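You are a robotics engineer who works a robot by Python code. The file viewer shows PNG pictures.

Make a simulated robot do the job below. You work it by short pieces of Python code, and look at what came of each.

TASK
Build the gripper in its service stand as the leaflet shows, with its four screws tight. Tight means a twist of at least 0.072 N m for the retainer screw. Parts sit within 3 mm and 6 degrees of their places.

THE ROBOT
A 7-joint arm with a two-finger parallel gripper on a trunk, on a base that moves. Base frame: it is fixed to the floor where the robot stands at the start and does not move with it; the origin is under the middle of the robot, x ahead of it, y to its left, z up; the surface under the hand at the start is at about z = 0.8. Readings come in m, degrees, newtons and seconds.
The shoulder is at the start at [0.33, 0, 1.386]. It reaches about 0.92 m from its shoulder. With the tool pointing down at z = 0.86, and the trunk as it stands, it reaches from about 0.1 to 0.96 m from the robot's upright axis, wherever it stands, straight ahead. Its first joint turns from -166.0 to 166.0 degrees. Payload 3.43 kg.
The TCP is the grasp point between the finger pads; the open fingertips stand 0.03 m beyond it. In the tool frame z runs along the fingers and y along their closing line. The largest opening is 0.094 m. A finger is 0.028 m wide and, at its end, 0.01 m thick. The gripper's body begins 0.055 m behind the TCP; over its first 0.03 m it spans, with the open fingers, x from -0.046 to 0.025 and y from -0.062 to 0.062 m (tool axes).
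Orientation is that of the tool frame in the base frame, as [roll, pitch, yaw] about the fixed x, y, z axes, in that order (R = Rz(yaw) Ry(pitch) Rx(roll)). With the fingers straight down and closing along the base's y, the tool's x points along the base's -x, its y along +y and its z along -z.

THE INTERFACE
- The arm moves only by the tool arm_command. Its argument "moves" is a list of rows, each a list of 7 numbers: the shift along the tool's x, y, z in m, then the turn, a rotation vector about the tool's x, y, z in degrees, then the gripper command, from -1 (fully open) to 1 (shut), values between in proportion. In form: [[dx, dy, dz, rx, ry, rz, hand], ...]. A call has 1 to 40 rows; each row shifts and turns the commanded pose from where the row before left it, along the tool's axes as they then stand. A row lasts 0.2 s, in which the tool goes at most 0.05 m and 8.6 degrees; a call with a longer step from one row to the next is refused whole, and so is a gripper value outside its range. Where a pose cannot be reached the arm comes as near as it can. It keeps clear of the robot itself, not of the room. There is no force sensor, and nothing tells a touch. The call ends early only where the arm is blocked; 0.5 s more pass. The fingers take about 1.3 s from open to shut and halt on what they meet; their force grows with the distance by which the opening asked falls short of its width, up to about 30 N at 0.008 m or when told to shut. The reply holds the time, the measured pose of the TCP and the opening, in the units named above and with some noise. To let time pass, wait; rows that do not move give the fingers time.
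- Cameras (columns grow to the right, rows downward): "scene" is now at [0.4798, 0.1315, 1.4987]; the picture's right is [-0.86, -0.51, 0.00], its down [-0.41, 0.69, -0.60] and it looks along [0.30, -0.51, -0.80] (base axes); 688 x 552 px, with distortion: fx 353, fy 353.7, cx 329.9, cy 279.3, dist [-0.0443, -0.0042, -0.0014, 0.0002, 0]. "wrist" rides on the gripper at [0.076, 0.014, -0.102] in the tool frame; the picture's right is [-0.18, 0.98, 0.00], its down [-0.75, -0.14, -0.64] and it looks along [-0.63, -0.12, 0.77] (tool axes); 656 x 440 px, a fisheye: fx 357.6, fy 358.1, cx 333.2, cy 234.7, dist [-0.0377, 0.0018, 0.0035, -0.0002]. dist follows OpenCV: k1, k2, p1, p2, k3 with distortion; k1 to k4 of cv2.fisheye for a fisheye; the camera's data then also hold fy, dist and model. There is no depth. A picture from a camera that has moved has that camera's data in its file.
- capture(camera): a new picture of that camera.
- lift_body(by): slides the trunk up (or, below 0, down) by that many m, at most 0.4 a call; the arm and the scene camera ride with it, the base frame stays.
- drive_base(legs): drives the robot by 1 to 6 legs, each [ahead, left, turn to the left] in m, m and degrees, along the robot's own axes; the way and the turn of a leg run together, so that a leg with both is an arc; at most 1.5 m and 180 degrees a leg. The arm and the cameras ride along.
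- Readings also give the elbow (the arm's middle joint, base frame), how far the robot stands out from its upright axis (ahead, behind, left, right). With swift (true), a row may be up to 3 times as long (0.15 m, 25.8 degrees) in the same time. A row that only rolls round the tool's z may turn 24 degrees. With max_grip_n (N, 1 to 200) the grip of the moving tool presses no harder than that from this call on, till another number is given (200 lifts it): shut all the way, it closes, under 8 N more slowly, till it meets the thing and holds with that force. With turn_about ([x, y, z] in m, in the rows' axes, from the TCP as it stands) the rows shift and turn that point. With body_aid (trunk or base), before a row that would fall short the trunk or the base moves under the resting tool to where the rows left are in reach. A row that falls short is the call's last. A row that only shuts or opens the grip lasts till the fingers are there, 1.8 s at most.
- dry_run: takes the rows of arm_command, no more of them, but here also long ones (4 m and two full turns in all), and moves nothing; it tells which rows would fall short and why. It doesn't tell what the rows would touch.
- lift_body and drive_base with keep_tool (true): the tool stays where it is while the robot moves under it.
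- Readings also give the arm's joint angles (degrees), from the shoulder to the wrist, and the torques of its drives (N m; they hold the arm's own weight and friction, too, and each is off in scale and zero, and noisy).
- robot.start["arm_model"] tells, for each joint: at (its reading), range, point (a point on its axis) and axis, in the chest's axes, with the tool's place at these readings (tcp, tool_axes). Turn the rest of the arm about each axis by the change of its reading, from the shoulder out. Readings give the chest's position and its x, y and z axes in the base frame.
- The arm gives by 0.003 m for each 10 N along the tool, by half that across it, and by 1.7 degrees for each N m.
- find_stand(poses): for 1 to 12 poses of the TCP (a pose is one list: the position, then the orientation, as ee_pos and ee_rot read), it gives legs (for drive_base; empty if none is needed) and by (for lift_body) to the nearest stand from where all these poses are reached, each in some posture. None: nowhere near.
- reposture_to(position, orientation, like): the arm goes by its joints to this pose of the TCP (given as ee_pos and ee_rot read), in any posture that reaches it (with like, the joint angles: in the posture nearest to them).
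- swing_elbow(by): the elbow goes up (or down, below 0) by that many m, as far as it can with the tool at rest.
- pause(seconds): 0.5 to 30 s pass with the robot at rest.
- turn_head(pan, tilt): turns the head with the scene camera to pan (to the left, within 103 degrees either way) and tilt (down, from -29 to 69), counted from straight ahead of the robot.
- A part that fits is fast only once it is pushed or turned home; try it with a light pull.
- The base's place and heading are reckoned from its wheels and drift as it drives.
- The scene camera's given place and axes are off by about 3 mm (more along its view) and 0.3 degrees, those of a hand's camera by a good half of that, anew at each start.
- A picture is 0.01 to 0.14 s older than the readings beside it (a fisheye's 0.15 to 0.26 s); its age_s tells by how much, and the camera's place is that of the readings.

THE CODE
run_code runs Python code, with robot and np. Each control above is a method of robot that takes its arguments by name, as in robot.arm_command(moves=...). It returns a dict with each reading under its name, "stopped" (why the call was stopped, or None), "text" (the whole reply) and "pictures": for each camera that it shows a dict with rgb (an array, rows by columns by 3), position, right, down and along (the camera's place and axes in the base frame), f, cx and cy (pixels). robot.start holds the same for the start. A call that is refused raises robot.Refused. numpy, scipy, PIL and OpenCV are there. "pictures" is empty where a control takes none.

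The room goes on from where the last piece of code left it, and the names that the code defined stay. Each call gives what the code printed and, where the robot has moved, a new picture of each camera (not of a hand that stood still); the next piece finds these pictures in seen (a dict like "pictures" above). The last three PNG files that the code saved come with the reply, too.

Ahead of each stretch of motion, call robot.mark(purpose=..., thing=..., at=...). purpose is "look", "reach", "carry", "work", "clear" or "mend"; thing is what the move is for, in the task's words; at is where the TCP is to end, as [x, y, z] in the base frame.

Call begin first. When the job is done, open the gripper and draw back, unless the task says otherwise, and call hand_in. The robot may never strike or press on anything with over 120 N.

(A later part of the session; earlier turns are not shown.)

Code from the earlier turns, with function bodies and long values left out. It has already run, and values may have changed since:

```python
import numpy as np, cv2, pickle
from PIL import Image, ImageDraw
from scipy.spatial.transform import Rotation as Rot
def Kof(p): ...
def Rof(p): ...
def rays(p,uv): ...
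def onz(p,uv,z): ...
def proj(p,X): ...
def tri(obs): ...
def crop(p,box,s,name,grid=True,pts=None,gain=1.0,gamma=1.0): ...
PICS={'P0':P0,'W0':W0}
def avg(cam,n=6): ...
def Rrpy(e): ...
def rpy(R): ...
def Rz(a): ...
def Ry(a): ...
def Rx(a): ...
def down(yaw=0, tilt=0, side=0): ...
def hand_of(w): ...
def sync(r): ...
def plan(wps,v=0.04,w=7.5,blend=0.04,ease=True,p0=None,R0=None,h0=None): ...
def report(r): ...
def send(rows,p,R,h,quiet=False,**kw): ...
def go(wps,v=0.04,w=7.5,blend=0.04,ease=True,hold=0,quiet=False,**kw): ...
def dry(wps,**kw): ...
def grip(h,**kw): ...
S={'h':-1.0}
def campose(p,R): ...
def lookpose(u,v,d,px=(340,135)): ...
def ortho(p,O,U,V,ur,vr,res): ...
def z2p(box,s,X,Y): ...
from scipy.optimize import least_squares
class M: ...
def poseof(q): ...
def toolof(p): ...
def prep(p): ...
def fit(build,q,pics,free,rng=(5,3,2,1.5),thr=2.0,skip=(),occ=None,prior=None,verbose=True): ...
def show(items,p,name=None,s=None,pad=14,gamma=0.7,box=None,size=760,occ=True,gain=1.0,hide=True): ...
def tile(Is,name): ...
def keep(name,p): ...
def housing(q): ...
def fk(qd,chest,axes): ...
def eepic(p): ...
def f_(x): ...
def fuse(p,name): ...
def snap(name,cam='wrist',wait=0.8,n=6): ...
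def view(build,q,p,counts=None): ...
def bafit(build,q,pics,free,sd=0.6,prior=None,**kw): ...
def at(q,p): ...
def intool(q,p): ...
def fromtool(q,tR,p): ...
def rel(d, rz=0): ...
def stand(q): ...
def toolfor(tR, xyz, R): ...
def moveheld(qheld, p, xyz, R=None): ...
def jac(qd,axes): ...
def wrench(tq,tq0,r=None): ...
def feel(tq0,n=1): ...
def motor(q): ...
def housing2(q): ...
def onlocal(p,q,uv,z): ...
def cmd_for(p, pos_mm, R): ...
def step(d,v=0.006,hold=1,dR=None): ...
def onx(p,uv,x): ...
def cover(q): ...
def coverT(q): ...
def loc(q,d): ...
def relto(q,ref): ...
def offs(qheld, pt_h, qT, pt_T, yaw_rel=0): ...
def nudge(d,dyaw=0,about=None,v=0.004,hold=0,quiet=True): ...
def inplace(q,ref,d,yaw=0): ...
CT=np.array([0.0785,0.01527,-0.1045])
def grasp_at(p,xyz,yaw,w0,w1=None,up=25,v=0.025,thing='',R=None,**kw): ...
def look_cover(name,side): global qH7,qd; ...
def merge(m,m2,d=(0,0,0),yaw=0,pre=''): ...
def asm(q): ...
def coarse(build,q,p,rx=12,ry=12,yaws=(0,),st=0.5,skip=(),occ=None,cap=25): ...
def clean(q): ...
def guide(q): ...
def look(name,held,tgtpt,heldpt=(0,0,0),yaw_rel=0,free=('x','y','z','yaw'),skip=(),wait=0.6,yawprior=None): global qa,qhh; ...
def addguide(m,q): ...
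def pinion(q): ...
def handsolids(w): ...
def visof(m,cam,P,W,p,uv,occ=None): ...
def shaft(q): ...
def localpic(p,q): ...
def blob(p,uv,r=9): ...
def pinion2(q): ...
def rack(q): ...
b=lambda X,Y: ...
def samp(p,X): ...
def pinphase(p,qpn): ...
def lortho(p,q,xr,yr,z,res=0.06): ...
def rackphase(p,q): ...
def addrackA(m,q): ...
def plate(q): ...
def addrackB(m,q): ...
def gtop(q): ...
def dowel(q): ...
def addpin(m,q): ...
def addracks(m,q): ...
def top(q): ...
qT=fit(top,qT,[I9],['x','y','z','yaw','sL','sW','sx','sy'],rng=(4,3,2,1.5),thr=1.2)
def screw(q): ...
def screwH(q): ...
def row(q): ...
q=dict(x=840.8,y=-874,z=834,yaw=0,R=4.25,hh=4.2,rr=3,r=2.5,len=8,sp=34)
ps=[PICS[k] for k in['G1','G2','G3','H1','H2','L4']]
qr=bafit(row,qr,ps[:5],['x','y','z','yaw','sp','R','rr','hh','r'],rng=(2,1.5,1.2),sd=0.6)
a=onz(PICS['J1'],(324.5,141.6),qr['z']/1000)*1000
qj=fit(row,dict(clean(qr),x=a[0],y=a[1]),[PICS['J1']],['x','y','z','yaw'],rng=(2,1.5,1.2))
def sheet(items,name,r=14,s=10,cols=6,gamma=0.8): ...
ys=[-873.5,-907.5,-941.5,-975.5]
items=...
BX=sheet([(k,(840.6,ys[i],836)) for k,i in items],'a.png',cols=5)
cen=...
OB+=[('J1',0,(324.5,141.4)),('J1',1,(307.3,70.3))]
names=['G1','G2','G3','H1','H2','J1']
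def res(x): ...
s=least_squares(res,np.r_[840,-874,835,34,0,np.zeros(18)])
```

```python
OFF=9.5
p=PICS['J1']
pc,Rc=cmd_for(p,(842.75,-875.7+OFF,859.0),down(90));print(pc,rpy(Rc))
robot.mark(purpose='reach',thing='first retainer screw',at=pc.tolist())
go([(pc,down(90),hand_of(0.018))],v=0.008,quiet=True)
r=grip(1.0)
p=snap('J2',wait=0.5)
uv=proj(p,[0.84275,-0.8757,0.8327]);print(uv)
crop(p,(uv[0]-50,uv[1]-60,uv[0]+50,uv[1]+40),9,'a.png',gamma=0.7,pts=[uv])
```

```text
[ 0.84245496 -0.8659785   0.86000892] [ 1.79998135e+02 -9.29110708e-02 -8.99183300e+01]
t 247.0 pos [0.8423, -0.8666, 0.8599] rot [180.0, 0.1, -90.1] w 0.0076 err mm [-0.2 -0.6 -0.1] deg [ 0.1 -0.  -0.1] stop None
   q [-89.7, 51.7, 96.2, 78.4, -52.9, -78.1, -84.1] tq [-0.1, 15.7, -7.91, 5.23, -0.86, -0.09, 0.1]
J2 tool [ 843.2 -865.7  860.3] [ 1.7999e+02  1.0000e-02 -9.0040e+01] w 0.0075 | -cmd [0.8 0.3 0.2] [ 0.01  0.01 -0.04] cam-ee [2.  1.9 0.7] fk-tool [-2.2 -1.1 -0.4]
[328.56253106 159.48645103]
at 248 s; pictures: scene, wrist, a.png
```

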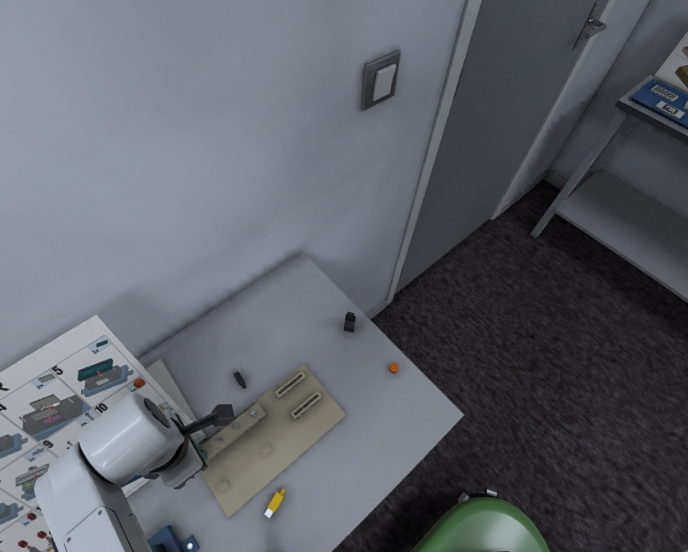

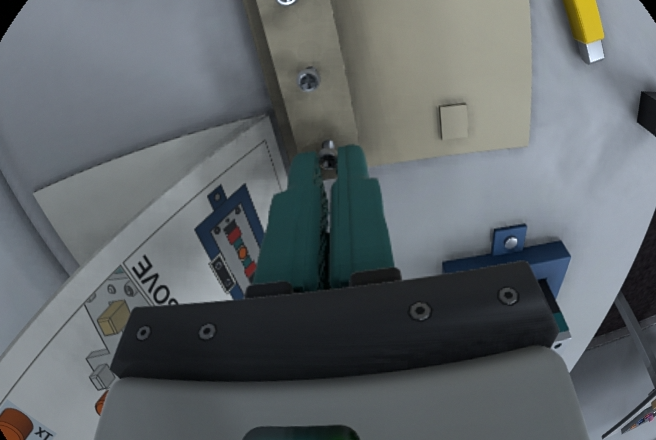

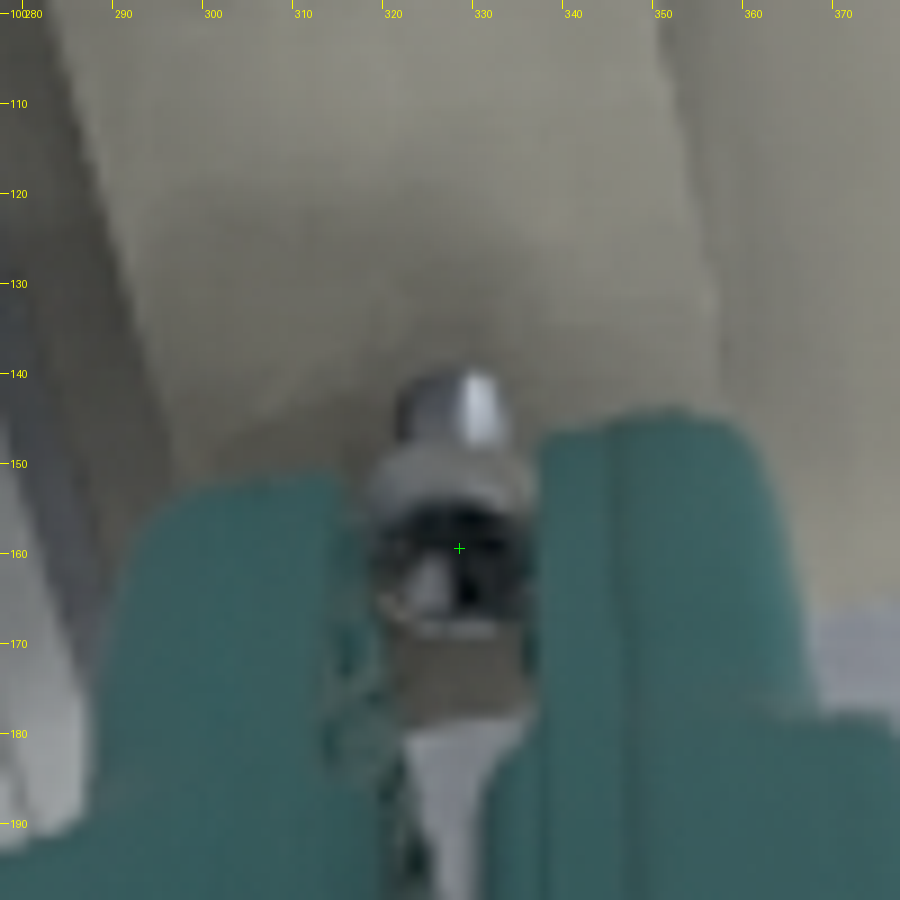

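```python
HOLE={'A':(56,20),'B':(56,-20),'C':(-56,20),'D':(-56,-20)}
def tcp_for(xy,yaw,z,off=OFF):
    R=down(yaw);return np.array([xy[0]-R[0,0]*off,xy[1]-R[1,0]*off,z])/1000,R
hA=loc(qT,(*HOLE['A'],6));print(hA)
pt,R=tcp_for(hA,70,936)
robot.mark(purpose='carry',thing='first retainer screw',at=[pt[0],pt[1],0.905])
p0=S['p'].copy()
go([(p0+[0,0,0.022],None)],v=0.011,quiet=True,ease=False)
go([(p0+[-0.004,0.006,0.07],None),(pt+[0.012,-0.018,0.012],down(73)),(pt,R)],v=0.03,blend=0.025)
p=snap('J3')
uv=proj(p,hA/1000);print(uv)
crop(p,(uv[0]-50,uv[1]-40,uv[0]+50,uv[1]+60),9,'a.png',gamma=0.7,pts=[uv])
```

```text
[ 760.02365387 -748.82547494  869.17856354]
t 250.4 pos [0.763, -0.7379, 0.9367] rot [179.8, 0.2, -110.2] w 0.0075 err mm [-0.3  2.   0.7] deg [ 0.26  0.12 -0.2 ] stop None
   q [-101.8, 62.8, 95.2, 78.1, -63.9, -80.1, -49.1] tq [-0.5, 17.94, -9.78, 4.71, -1.02, -0.02, 0.08]
J3 tool [ 764.1 -738.1  936.3] [ 1.7992e+02  7.0000e-02 -1.1002e+02] w 0.0075 | -cmd [0.8 1.8 0.3] [ 0.09  0.05 -0.02] cam-ee [3.2 0.3 0. ] fk-tool [-0.1 -2.4  0.1]
[328.10751746 121.33727635]
at 251 s; pictures: scene, wrist, a.png
```

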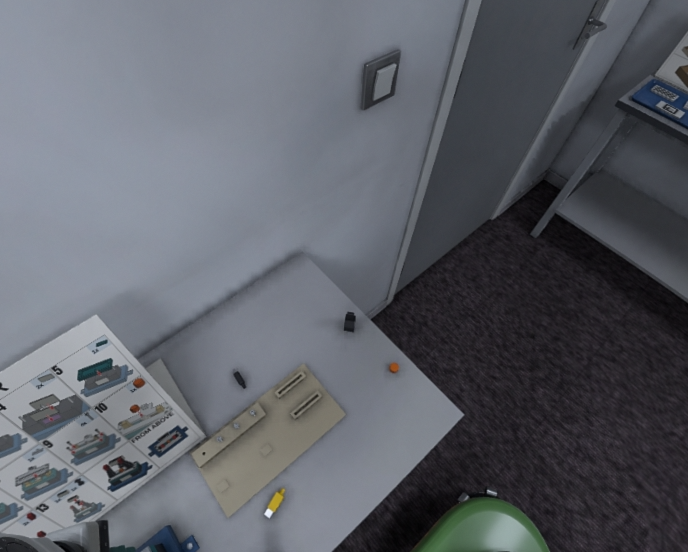

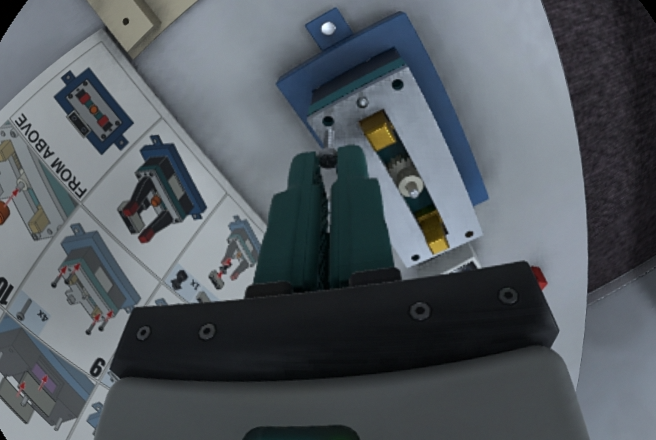

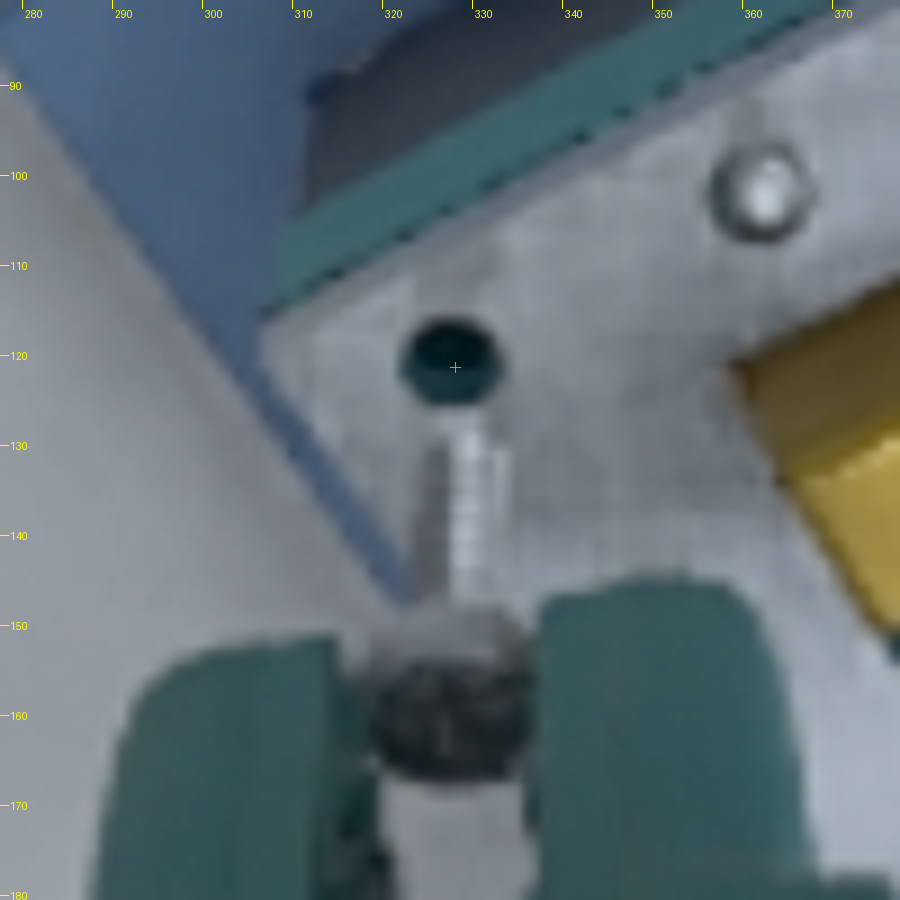

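```python
def ontool(p,uv,z):
    t,R=toolof(p);d=rays(p,uv)[0]@R;return CT*1000+d*(z-CT[2]*1000)/d[2]
def tool_uv(p,X):
    t,R=toolof(p);return proj(p,t+np.array(X,float)@R.T/1000)
p=PICS['J3']
for z in(26.5,27.5): print(ontool(p,(327.6,160.2),z).round(2))
for z in(52,55,57.5,60): print(z,tool_uv(p,[(9.5,0,z),(9.5+2.5,0,z)]).round(1).tolist())
qJ=fit(top,qT,[p],['x','y','z','yaw'],rng=(3,2,1.5))
qJ2=fit(top,qT,[p],['x','y','yaw'],rng=(3,2,1.5))
t,R=toolof(p)
for q in(qJ,qJ2):
    h=loc(q,(56,20,6));print(h.round(2),'hole in tool',(R.T@(h-t*1000)).round(2),proj(p,h/1000).round(1))
def shank(x,y,z0,z1,r): 
    return np.array([(x+r*np.cos(a),y+r*np.sin(a),z1) for a in np.arange(0,6.28,.4)]+[(x,y+s*r,z) for s in(-1,1) for z in np.linspace(z0,z1,8)])
I1=crop(p,(308,108,348,172),14,None,gamma=1.0,gain=1.2)
I2=crop(p,(308,108,348,172),14,None,gamma=1.0,gain=1.2,pts=tool_uv(p,shank(9.5,0,32,55,2.5)))
tile([I1,I2,show((top,qJ),p,size=800)],'a.png')
```

```text
[10.33  0.12 26.5 ]
[ 9.81 -0.   27.5 ]
52 [[328.4, 136.9], [327.4, 132.2]]
55 [[328.5, 134.4], [327.5, 129.8]]
57.5 [[328.6, 132.3], [327.6, 127.8]]
60 [[328.6, 130.4], [327.7, 125.9]]
x=739.30(0.04) y=-693.51(0.10) z=863.48(0.15) yaw=-89.37(0.06) | n,mad [(248, 0.15)]
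x=739.31(0.04) y=-693.36(0.06) yaw=-89.36(0.06) | n,mad [(249, 0.17)]
[ 759.92 -749.28  869.48] hole in tool [ 1.205e+01 -1.000e-02  6.682e+01] [327.8 120.8]
[ 759.93 -749.13  869.18] hole in tool [1.191e+01 3.000e-02 6.712e+01] [328.  120.8]
at 251 s; pictures: a.png
```

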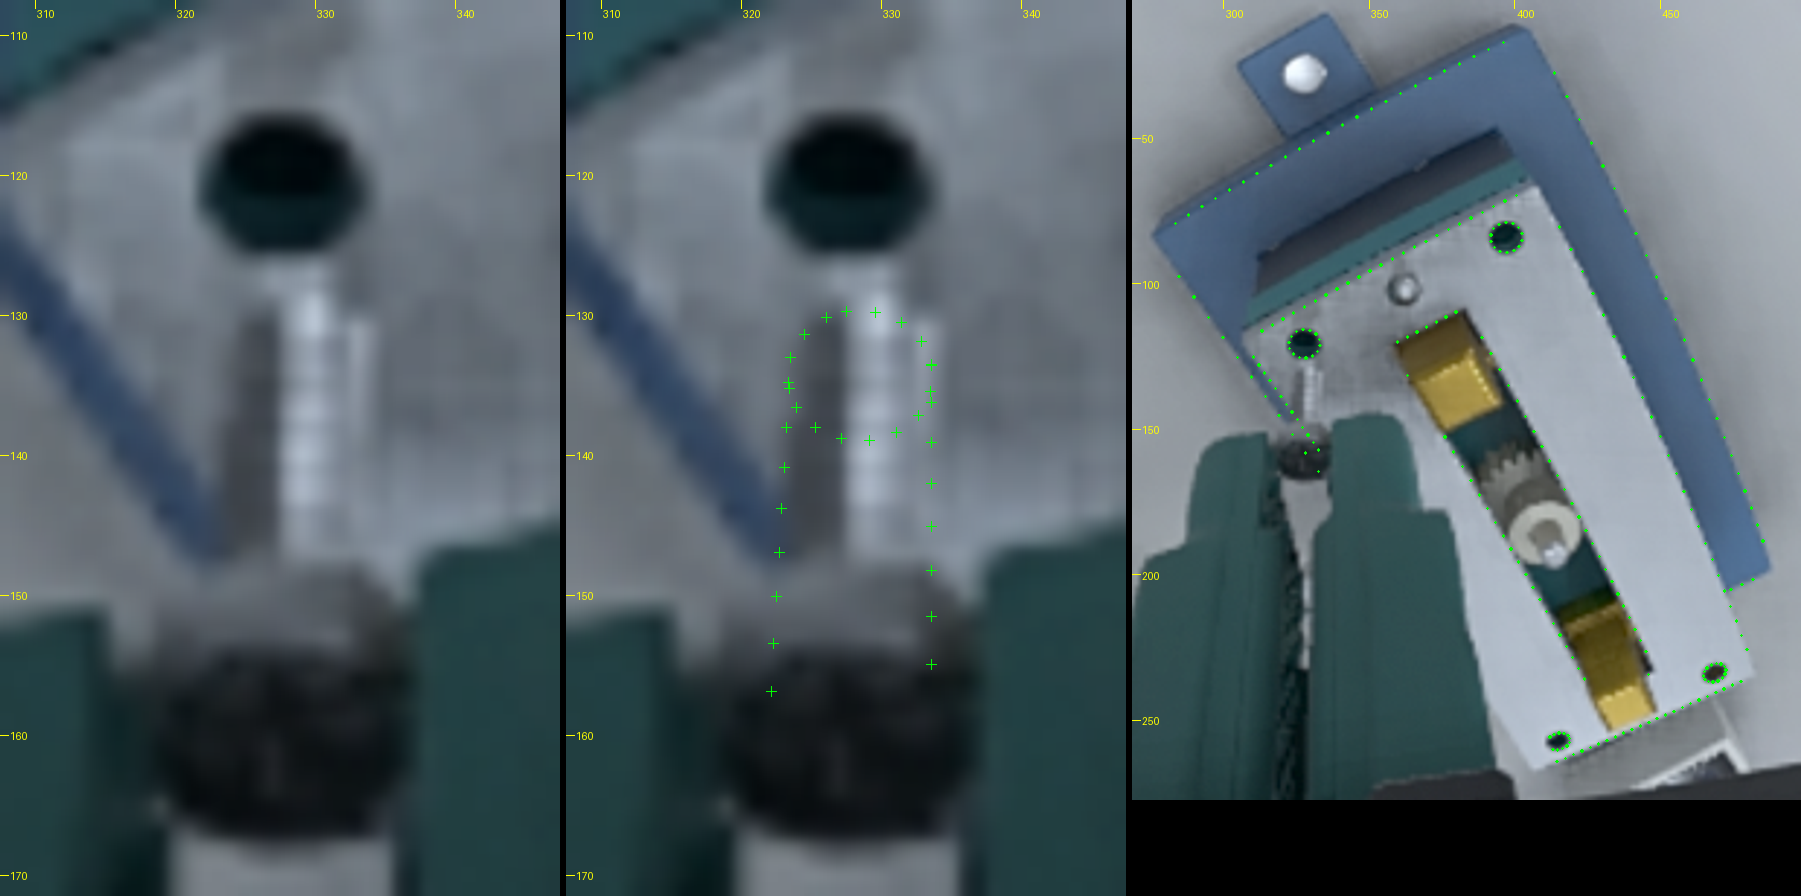

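```python
qT=dict(qT,x=739.32,y=-693.25)
def tmove(d,v=0.006,hold=0,**kw):
    return go([(S['p']+S['R']@np.array(d,float)/1000,None)],v=v,hold=hold,quiet=True,**kw)
def holeview(name,key,wait=0.6,free=('x','y','yaw'),img='a.png'):
    p=snap(name,wait=wait);q=fit(top,qT,[p],list(free),rng=(4,3,2,1.5));t,R=toolof(p)
    h=loc(q,(*HOLE[key],6));ht=R.T@(h-t*1000);print('hole',h.round(2),'in tool',ht.round(2))
    crop(p,(300,100,360,180),11,img,gamma=0.9,gain=1.2,pts=[proj(p,h/1000)])
    return p,q,ht
tmove((2.1,0,5))
p,q,ht=holeview('J4','A')
TQ0=np.array(S['last']['joint torques'])
```

```text
J4 tool [ 763.9 -740.7  931.5] [ 1.7988e+02  6.0000e-02 -1.1007e+02] w 0.0075 | -cmd [1.3 1.1 0.5] [ 0.1   0.09 -0.07] cam-ee [ 2.9  0.1 -1. ] fk-tool [-0.9 -1.3  0.2]
x=739.42(0.04) y=-694.08(0.06) yaw=-89.39(0.07) | n,mad [(249, 0.19)]
hole [ 760.02 -749.86  869.18] in tool [ 9.97  0.36 62.31]
at 252 s; pictures: scene, wrist, a.png
```

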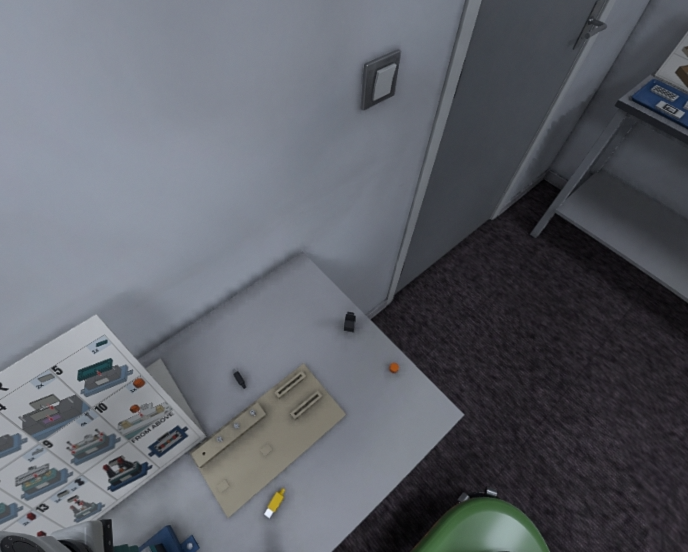

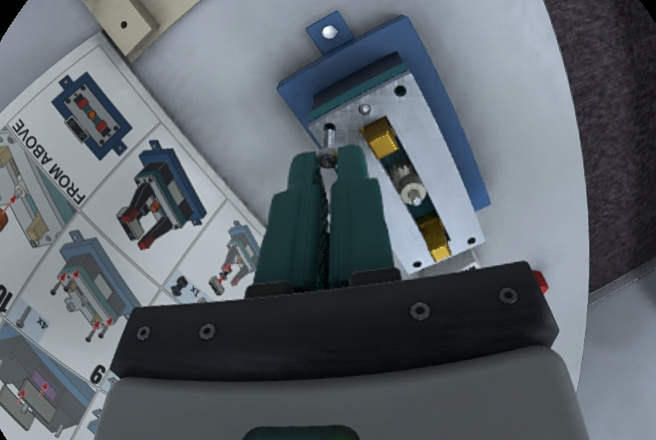

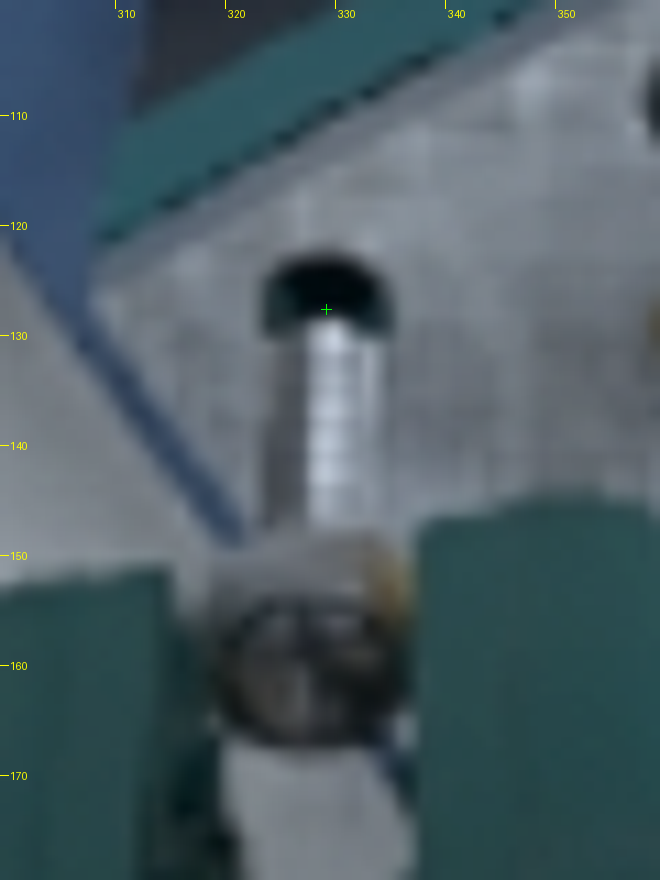

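```python
robot.mark(purpose='carry',thing='first retainer screw',at=[S['p'][0],S['p'][1],0.905])
d=S['R']@np.array([0.1,0.25,0])
F,e=step([d[0],d[1],-8.5],v=0.004)
if F[2]<4:
    F,e=step([0,0,-10],v=0.005)
p,q,ht=holeview('J5','A',wait=0.5)
```

```text
cmd [ 762.3 -741.9  922.5] ee-cmd [ 0.8 -1.5 -0.1] w 0.0075 F [ 2.5  2.9 -0.1] M [-0.5   0.57 -0.05]
cmd [ 762.3 -741.9  912.5] ee-cmd [ 1.7 -0.2 -0. ] w 0.0075 F [ 2.4  3.  -2.5] M [-0.61  0.45 -0.06]
J5 tool [ 765.1 -741.2  913.1] [ 1.7992e+02  4.0000e-02 -1.1003e+02] w 0.0075 | -cmd [2.8 0.7 0.6] [ 0.06  0.06 -0.03] cam-ee [2.2 1.7 0.1] fk-tool [-2.1 -1.3  0. ]
x=740.61(0.04) y=-693.74(0.06) yaw=-89.44(0.08) | n,mad [(200, 0.2)]
hole [ 761.16 -749.54  869.18] in tool [ 9.24  0.77 43.89]
at 255 s; pictures: scene, wrist, a.png
```

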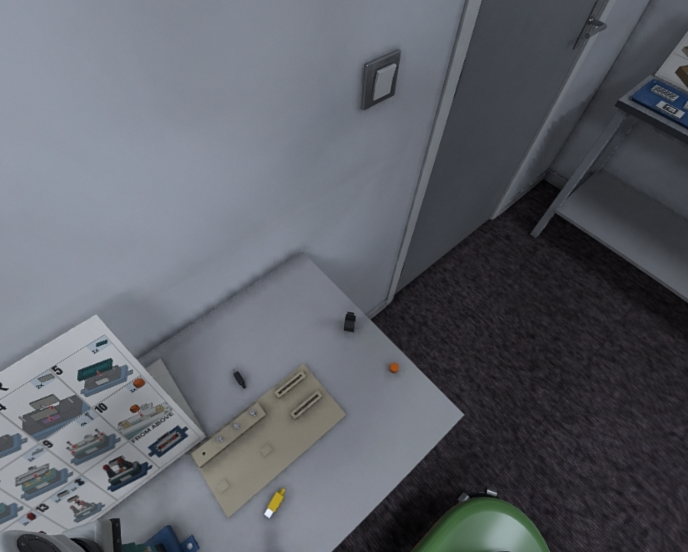

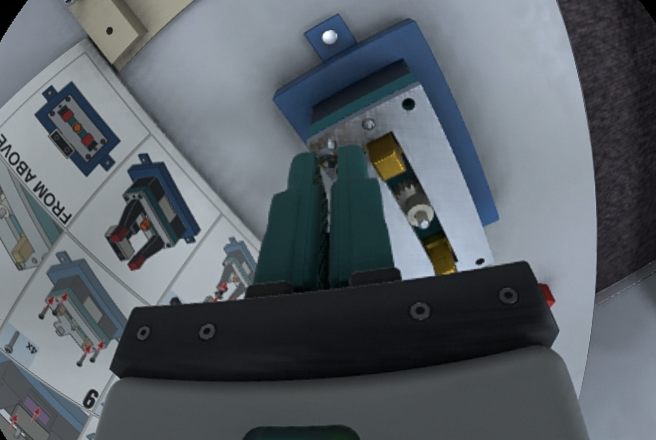

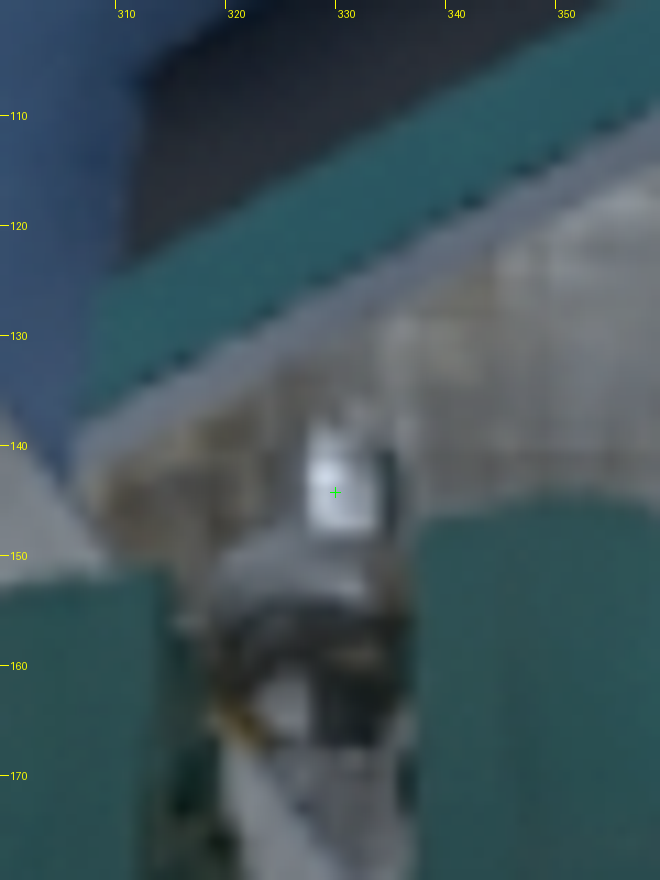

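```python
TQ0=np.array(S['last']['joint torques'])
d=S['R']@np.array([-0.4,0.55,0])
F,e=step([d[0],d[1],-8],v=0.004)
for i in range(4):
    if F[2]>3.5: break
    F,e=step([0,0,-1.5],v=0.004)
p,q,ht=holeview('J6','A',wait=0.5);feel(TQ0)
```

```text
cmd [ 761.9 -741.3  904.5] ee-cmd [ 0.5 -1.  -0.4] w 0.0075 F [-2.5 -1.3  1.1] M [ 0.47 -0.15  0.06]
cmd [ 761.9 -741.3  903. ] ee-cmd [ 0.6 -0.9  1.1] w 0.0075 F [-1.1 -0.1  1.2] M [-0.01  0.03 -0.  ]
cmd [ 761.9 -741.3  901.5] ee-cmd [ 0.6 -0.9  2.6] w 0.0075 F [-2.1 -1.5  6.6] M [ 0.2  -0.08  0.06]
J6 tool [ 762.8 -741.6  904.6] [ 1.7991e+02 -1.4000e-01 -1.1002e+02] w 0.0075 | -cmd [ 0.9 -0.3  3.1] [-0.1   0.13 -0.02] cam-ee [0.7 1.1 0.9] fk-tool [-1.  -1.  -0.4]
x=739.26(0.05) y=-695.07(0.06) yaw=-89.72(0.08) | n,mad [(180, 0.21)]
hole [ 759.53 -750.97  869.18] in tool [ 9.81 -0.15 35.4 ]
   F [-2.  -2.2  7. ] M [ 0.31 -0.08  0.07]
at 258 s; pictures: scene, wrist, a.png
```

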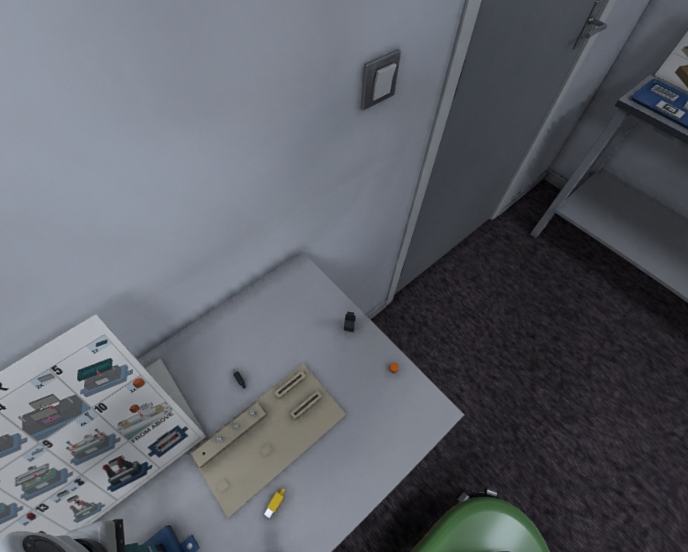

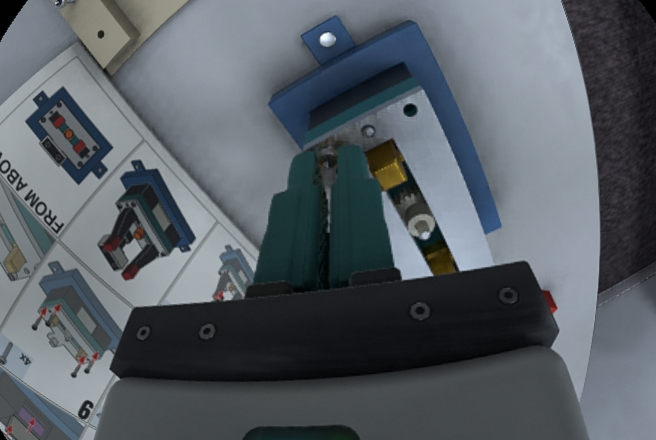

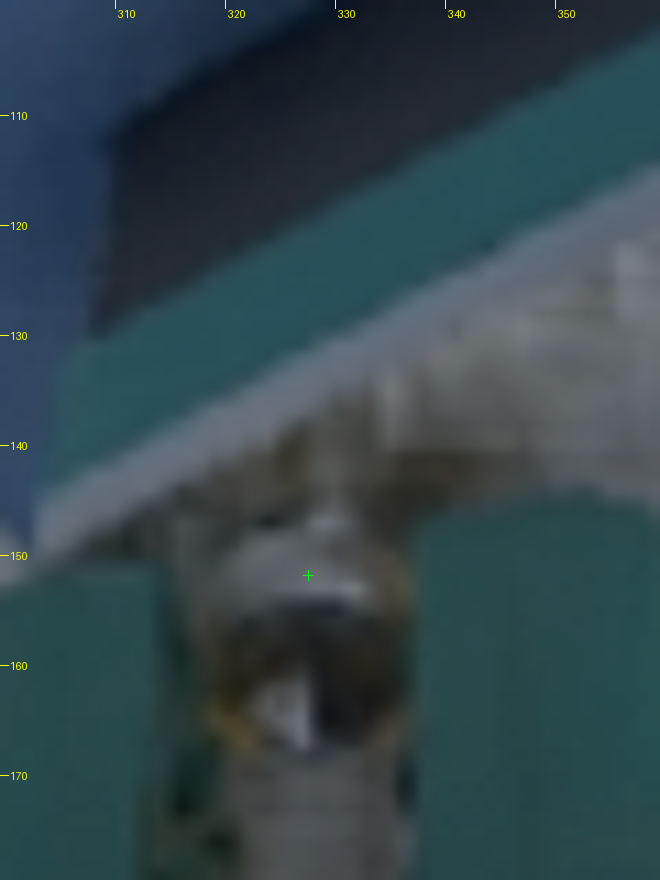

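```python
def roll_rows(ang,h,mx=24.,first=None):
    n=int(np.ceil(abs(ang)/mx))+1;w=np.ones(n);w[0]=w[-1]=.5
    return [[0,0,0,0,0,float(ang*a/w.sum()),h] for a in w]
def run_about(rows,piv,quiet=False,**kw):
    piv=np.array(piv,float)/1000;P=S['p']+S['R']@piv;R=S['R'].copy()
    for r in rows:
        P=P+R@np.array(r[:3]);R=R@Rot.from_rotvec(np.radians(r[3:6])).as_matrix()
    return send(rows,P-R@piv,R,rows[-1][6],quiet=quiet,turn_about=piv.tolist(),**kw)
for a in(200,212,220):
    try: print(a,robot.dry_run(moves=roll_rows(a,1.0),turn_about=[0.0098,0,0.03])['text'])
    except Exception as e: print('ERR',e)
```

```text
200 every row is in reach
212 every row is in reach
220 every row is in reach
at 258 s; pictures: scene, wrist
```

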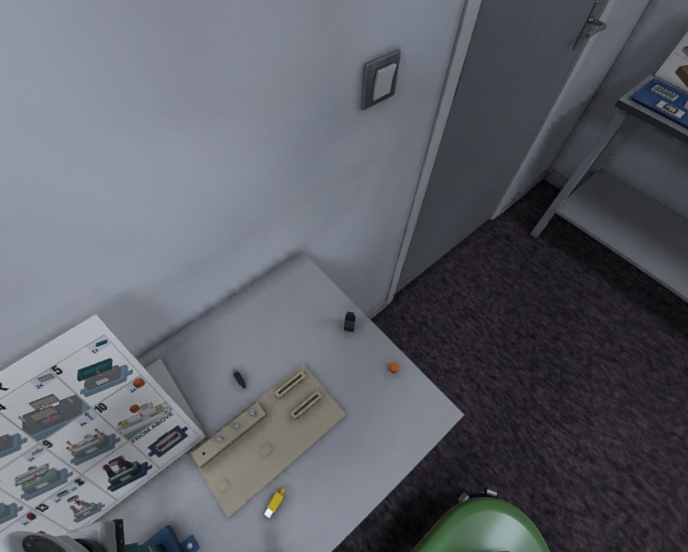

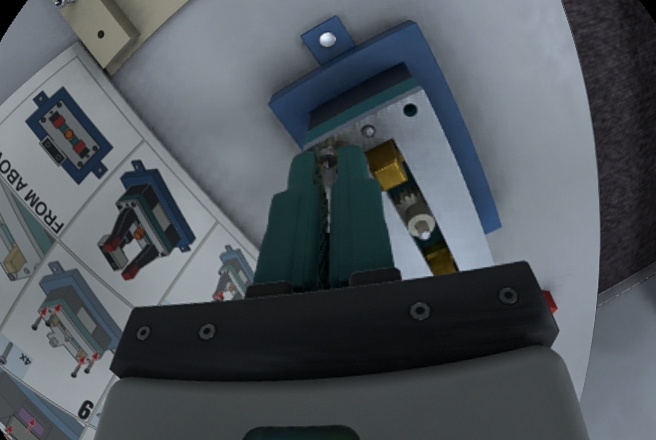

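```python
robot.mark(purpose='work',thing='first retainer screw',at=[0.752,-0.755,0.903])
try:
    r=run_about(roll_rows(210,1.0),(9.8,0,30))
except robot.Refused as e: print('REFUSED',e)
p,q,ht=holeview('J7','A',wait=0.5);print(S['last']['joint torques'])
```

```text
REFUSED row 2 steps farther than a row can; nothing moved
J7 tool [ 762.8 -741.7  904.5] [ 1.7991e+02 -1.5000e-01 -1.1002e+02] w 0.0075 | -cmd [ 0.9 -0.3  3. ] [-0.11  0.13 -0.02] cam-ee [0.7 1.1 0.9] fk-tool [-1.  -1.  -0.4]
x=739.25(0.05) y=-695.08(0.06) yaw=-89.74(0.09) | n,mad [(181, 0.21)]
hole [ 759.51 -750.99  869.18] in tool [ 9.82 -0.13 35.39]
[0.55, 16.43, -7.77, 3.46, -0.57, 0.35, 0.1]
at 258 s; pictures: scene, wrist, a.png
```

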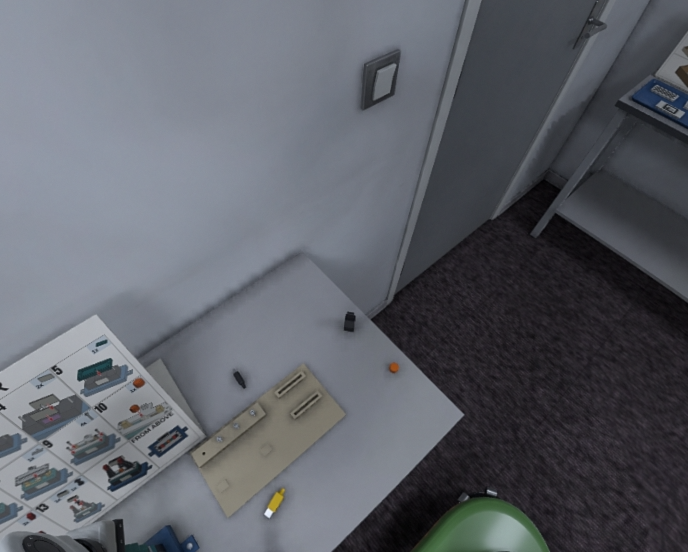

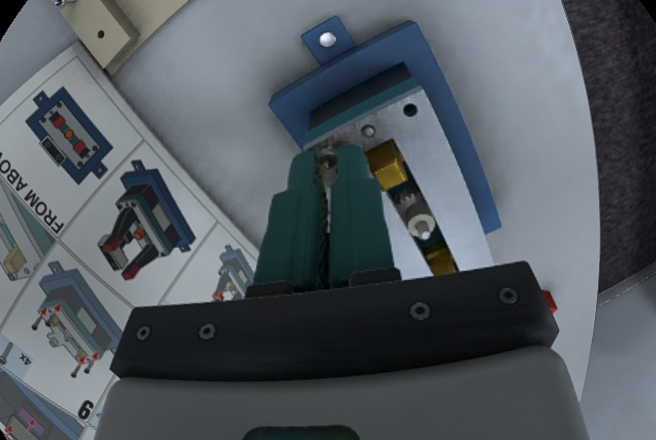

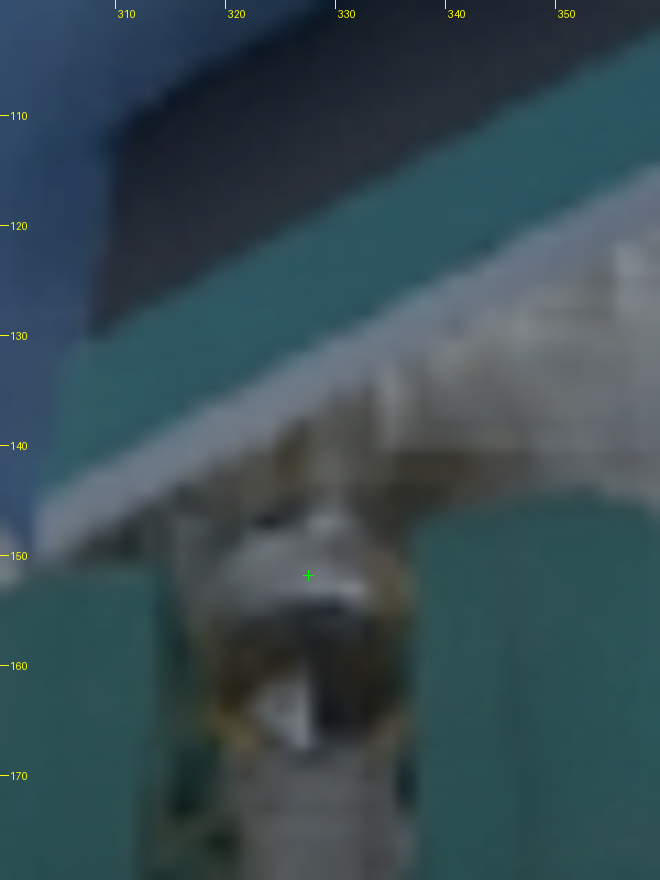

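```python
r=run_about(roll_rows(210,1.0,8.5),(9.8,0,30))
p,q,ht=holeview('J7','A',wait=0.5);print(S['last']['joint torques'])
```

```text
t 263.8 pos [0.7521, -0.7556, 0.9039] rot [-179.9, 0.0, 40.1] w 0.0075 err mm [1.1 1.2 2.4] deg [0.08 0.06 0.1 ] stop None
   q [-98.1, 74.0, 115.9, 77.9, -78.0, -62.2, 154.1] tq [0.59, 16.86, -8.04, 2.15, -0.76, 0.14, 0.04]
J7 tool [ 751.5 -754.1  904.3] [-1.7981e+02  1.0000e-01  4.0110e+01] w 0.0075 | -cmd [0.4 2.8 2.8] [0.08 0.2  0.11] cam-ee [-1.5  3.1  0.9] fk-tool [ 0.1 -2.7 -0.3]
x=738.22(0.03) y=-692.42(0.06) yaw=-89.57(0.05) | n,mad [(271, 0.21)]
hole [ 758.64 -748.27  869.18] in tool [ 9.28  0.3  35.15]
[0.79, 16.94, -8.27, 2.25, -0.82, 0.28, 0.11]
at 264 s; pictures: scene, wrist, a.png
```

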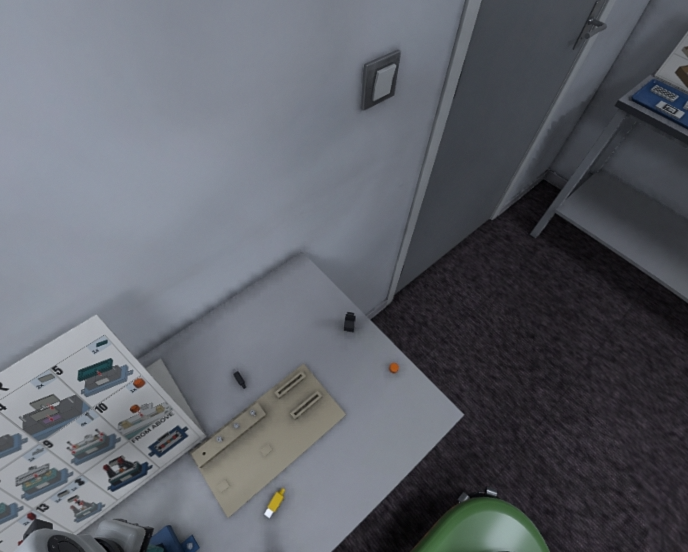

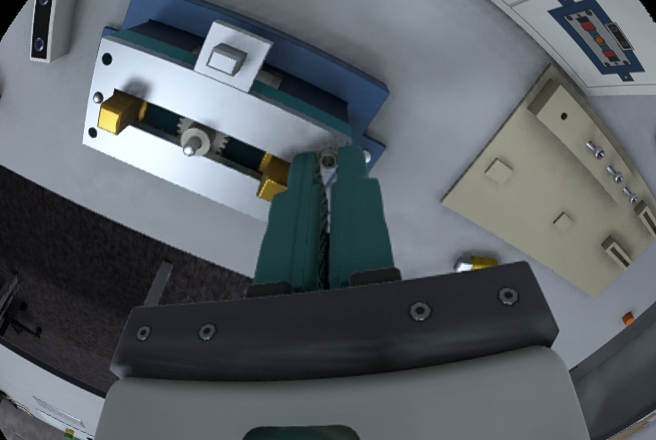

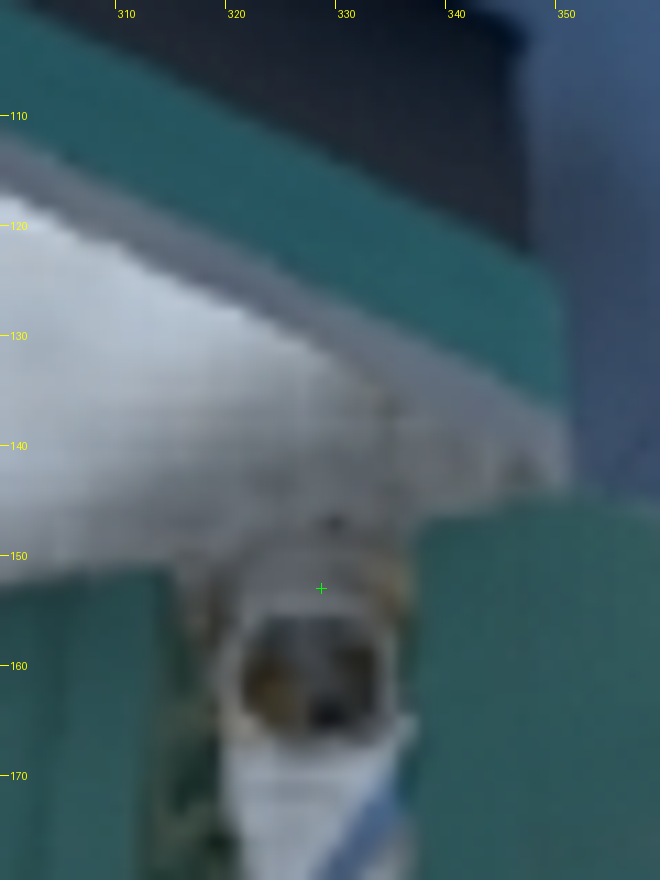

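```python
TQ0=np.array(S['last']['joint torques']);z0=S['last']['ee_pos'][2]
F,e=step([0,0,4.8],v=0.005,hold=2)
print(z0,S['last']['ee_pos'],S['last']['joint torques'])
q2=fit(top,q,[p],['x','y','yaw','pa','pb'],rng=(2,1.5))
```

```text
cmd [ 751.  -756.8  906.3] ee-cmd [ 1.2  1.2 -2.3] w 0.0075 F [ 0.3  1.5 -8.4] M [ 0.15 -0.21 -0.03]
0.9039 [0.7522, -0.7556, 0.904] [1.02, 19.0, -10.36, 3.37, -1.63, -0.11, 0.08]
x=738.22(0.03) y=-692.42(0.06) yaw=-89.57(0.05) pa=39.35(12.00) pb=39.50(12.00) | n,mad [(271, 0.21)]
at 265 s; pictures: scene, wrist
```

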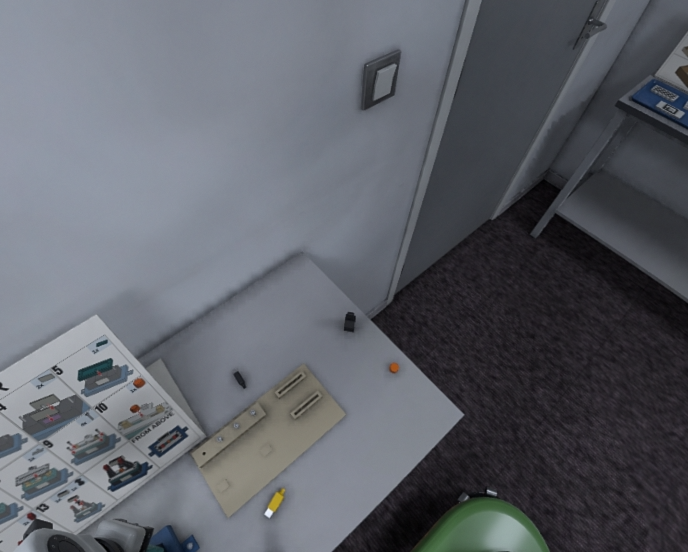

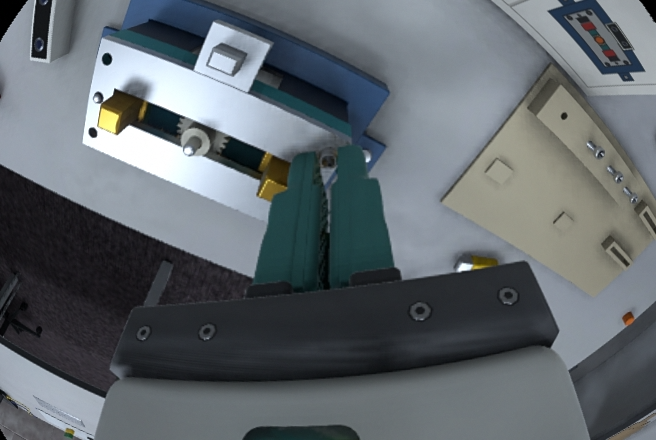

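```python
WOPEN=hand_of(0.0122)
OFF=9.8
def piv_now(): return (S['p']+S['R']@np.array([OFF,0,0])/1000)*1000
def yaw_now(): return np.degrees(np.arctan2(-S['R'][1,0],-S['R'][0,0]))
def rows_from(path,R0=None,P0=None):
    # path: list of (pivot xyz mm (TCP height), yaw, hand); rows for turn_about=(OFF,0,0)
    P=piv_now() if P0 is None else P0;R=S['R'] if R0 is None else R0;rows=[]
    for X,yw,h in path:
        R2=down(yw);X=np.array(X,float)
        rows.append([float(v) for v in(*(R.T@(X-P)/1000),*np.degrees(Rot.from_matrix(R.T@R2).as_rotvec()),h)]);P,R=X,R2
    return rows
def ramp(a0,a1,mx):
    n=int(np.ceil(abs(a1-a0)/mx))+1;w=np.ones(n);w[0]=w[-1]=.5;s=np.cumsum(w)/w.sum();return s,a0+(a1-a0)*s
def back_path(P0,P1,y0,y1,zlift,h=None,mx=20,end=True):
    h=WOPEN if h is None else h
    s,ys=ramp(y0,y1,mx);path=[((P0[0],P0[1],(P0[2]+zlift)/2+1),y0,h)]
    for i,(u,yw) in enumerate(zip(s,ys)): path.append(((P0[0]+(P1[0]-P0[0])*u,P0[1]+(P1[1]-P0[1])*u,zlift),yw,h))
    if end:
        path+=[((P1[0],P1[1],zlift+(P1[2]-zlift)*u),y1,h) for u in(.45,.8,1)]
    return path
grip(WOPEN,quiet=True)
p,q,ht=holeview('J8','A',wait=0.5,img='b.png')
Pend=(S['p']*1000+S['R']@np.r_[ht[:2],0]);print('pivot cmd at end yaw',Pend)
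rows=rows_from(back_path(piv_now(),(758.7,-750.7,910),-140,70,917.5))
r=run_about(rows,(OFF,0,0),swift=True)
p,q,ht=holeview('J9','A',wait=0.6)
Pst=(S['p']*1000+S['R']@np.r_[ht[:2],0]);print('pivot cmd at start yaw',Pst)
```

```text
J8 tool [ 751.7 -756.1  905.7] [-1.798e+02  1.400e-01  4.010e+01] w 0.0127 | -cmd [ 0.6  0.8 -0.6] [0.06 0.23 0.1 ] cam-ee [ 0.9  3.3 -0. ] fk-tool [ 0.4 -2.5  0.6]
x=738.63(0.05) y=-693.62(0.08) yaw=-89.35(0.07) | n,mad [(282, 0.48)]
hole [ 759.27 -749.39  869.18] in tool [10.21 -0.09 36.47]
pivot cmd at end yaw [ 758.80590859 -750.19529215  906.3       ]
t 269.7 pos [0.7623, -0.7408, 0.9137] rot [-179.7, 0.1, -109.9] w 0.0126 err mm [0.2 0.7 3.7] deg [-0.01 -0.32  0.1 ] stop None
   q [-101.5, 61.9, 97.6, 75.8, -64.0, -76.7, -48.6] tq [0.16, 14.14, -5.74, 2.25, -0.12, -0.02, 0.12]
J9 tool [ 762.9 -740.4  914. ] [-1.7991e+02  6.0000e-02 -1.0993e+02] w 0.0126 | -cmd [0.9 1.1 4. ] [ 0.02 -0.11  0.07] cam-ee [1.3 0.8 0.7] fk-tool [-0.9  0.4 -1.1]
x=738.99(0.05) y=-694.69(0.08) yaw=-89.65(0.07) | n,mad [(210, 0.28)]
hole [ 759.33 -750.57  869.18] in tool [ 1.084e+01 -1.000e-02  4.477e+01]
pivot cmd at start yaw [ 758.35386892 -751.68299144  910.        ]
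at 270 s; pictures: scene, wrist, b.png, a.png
```

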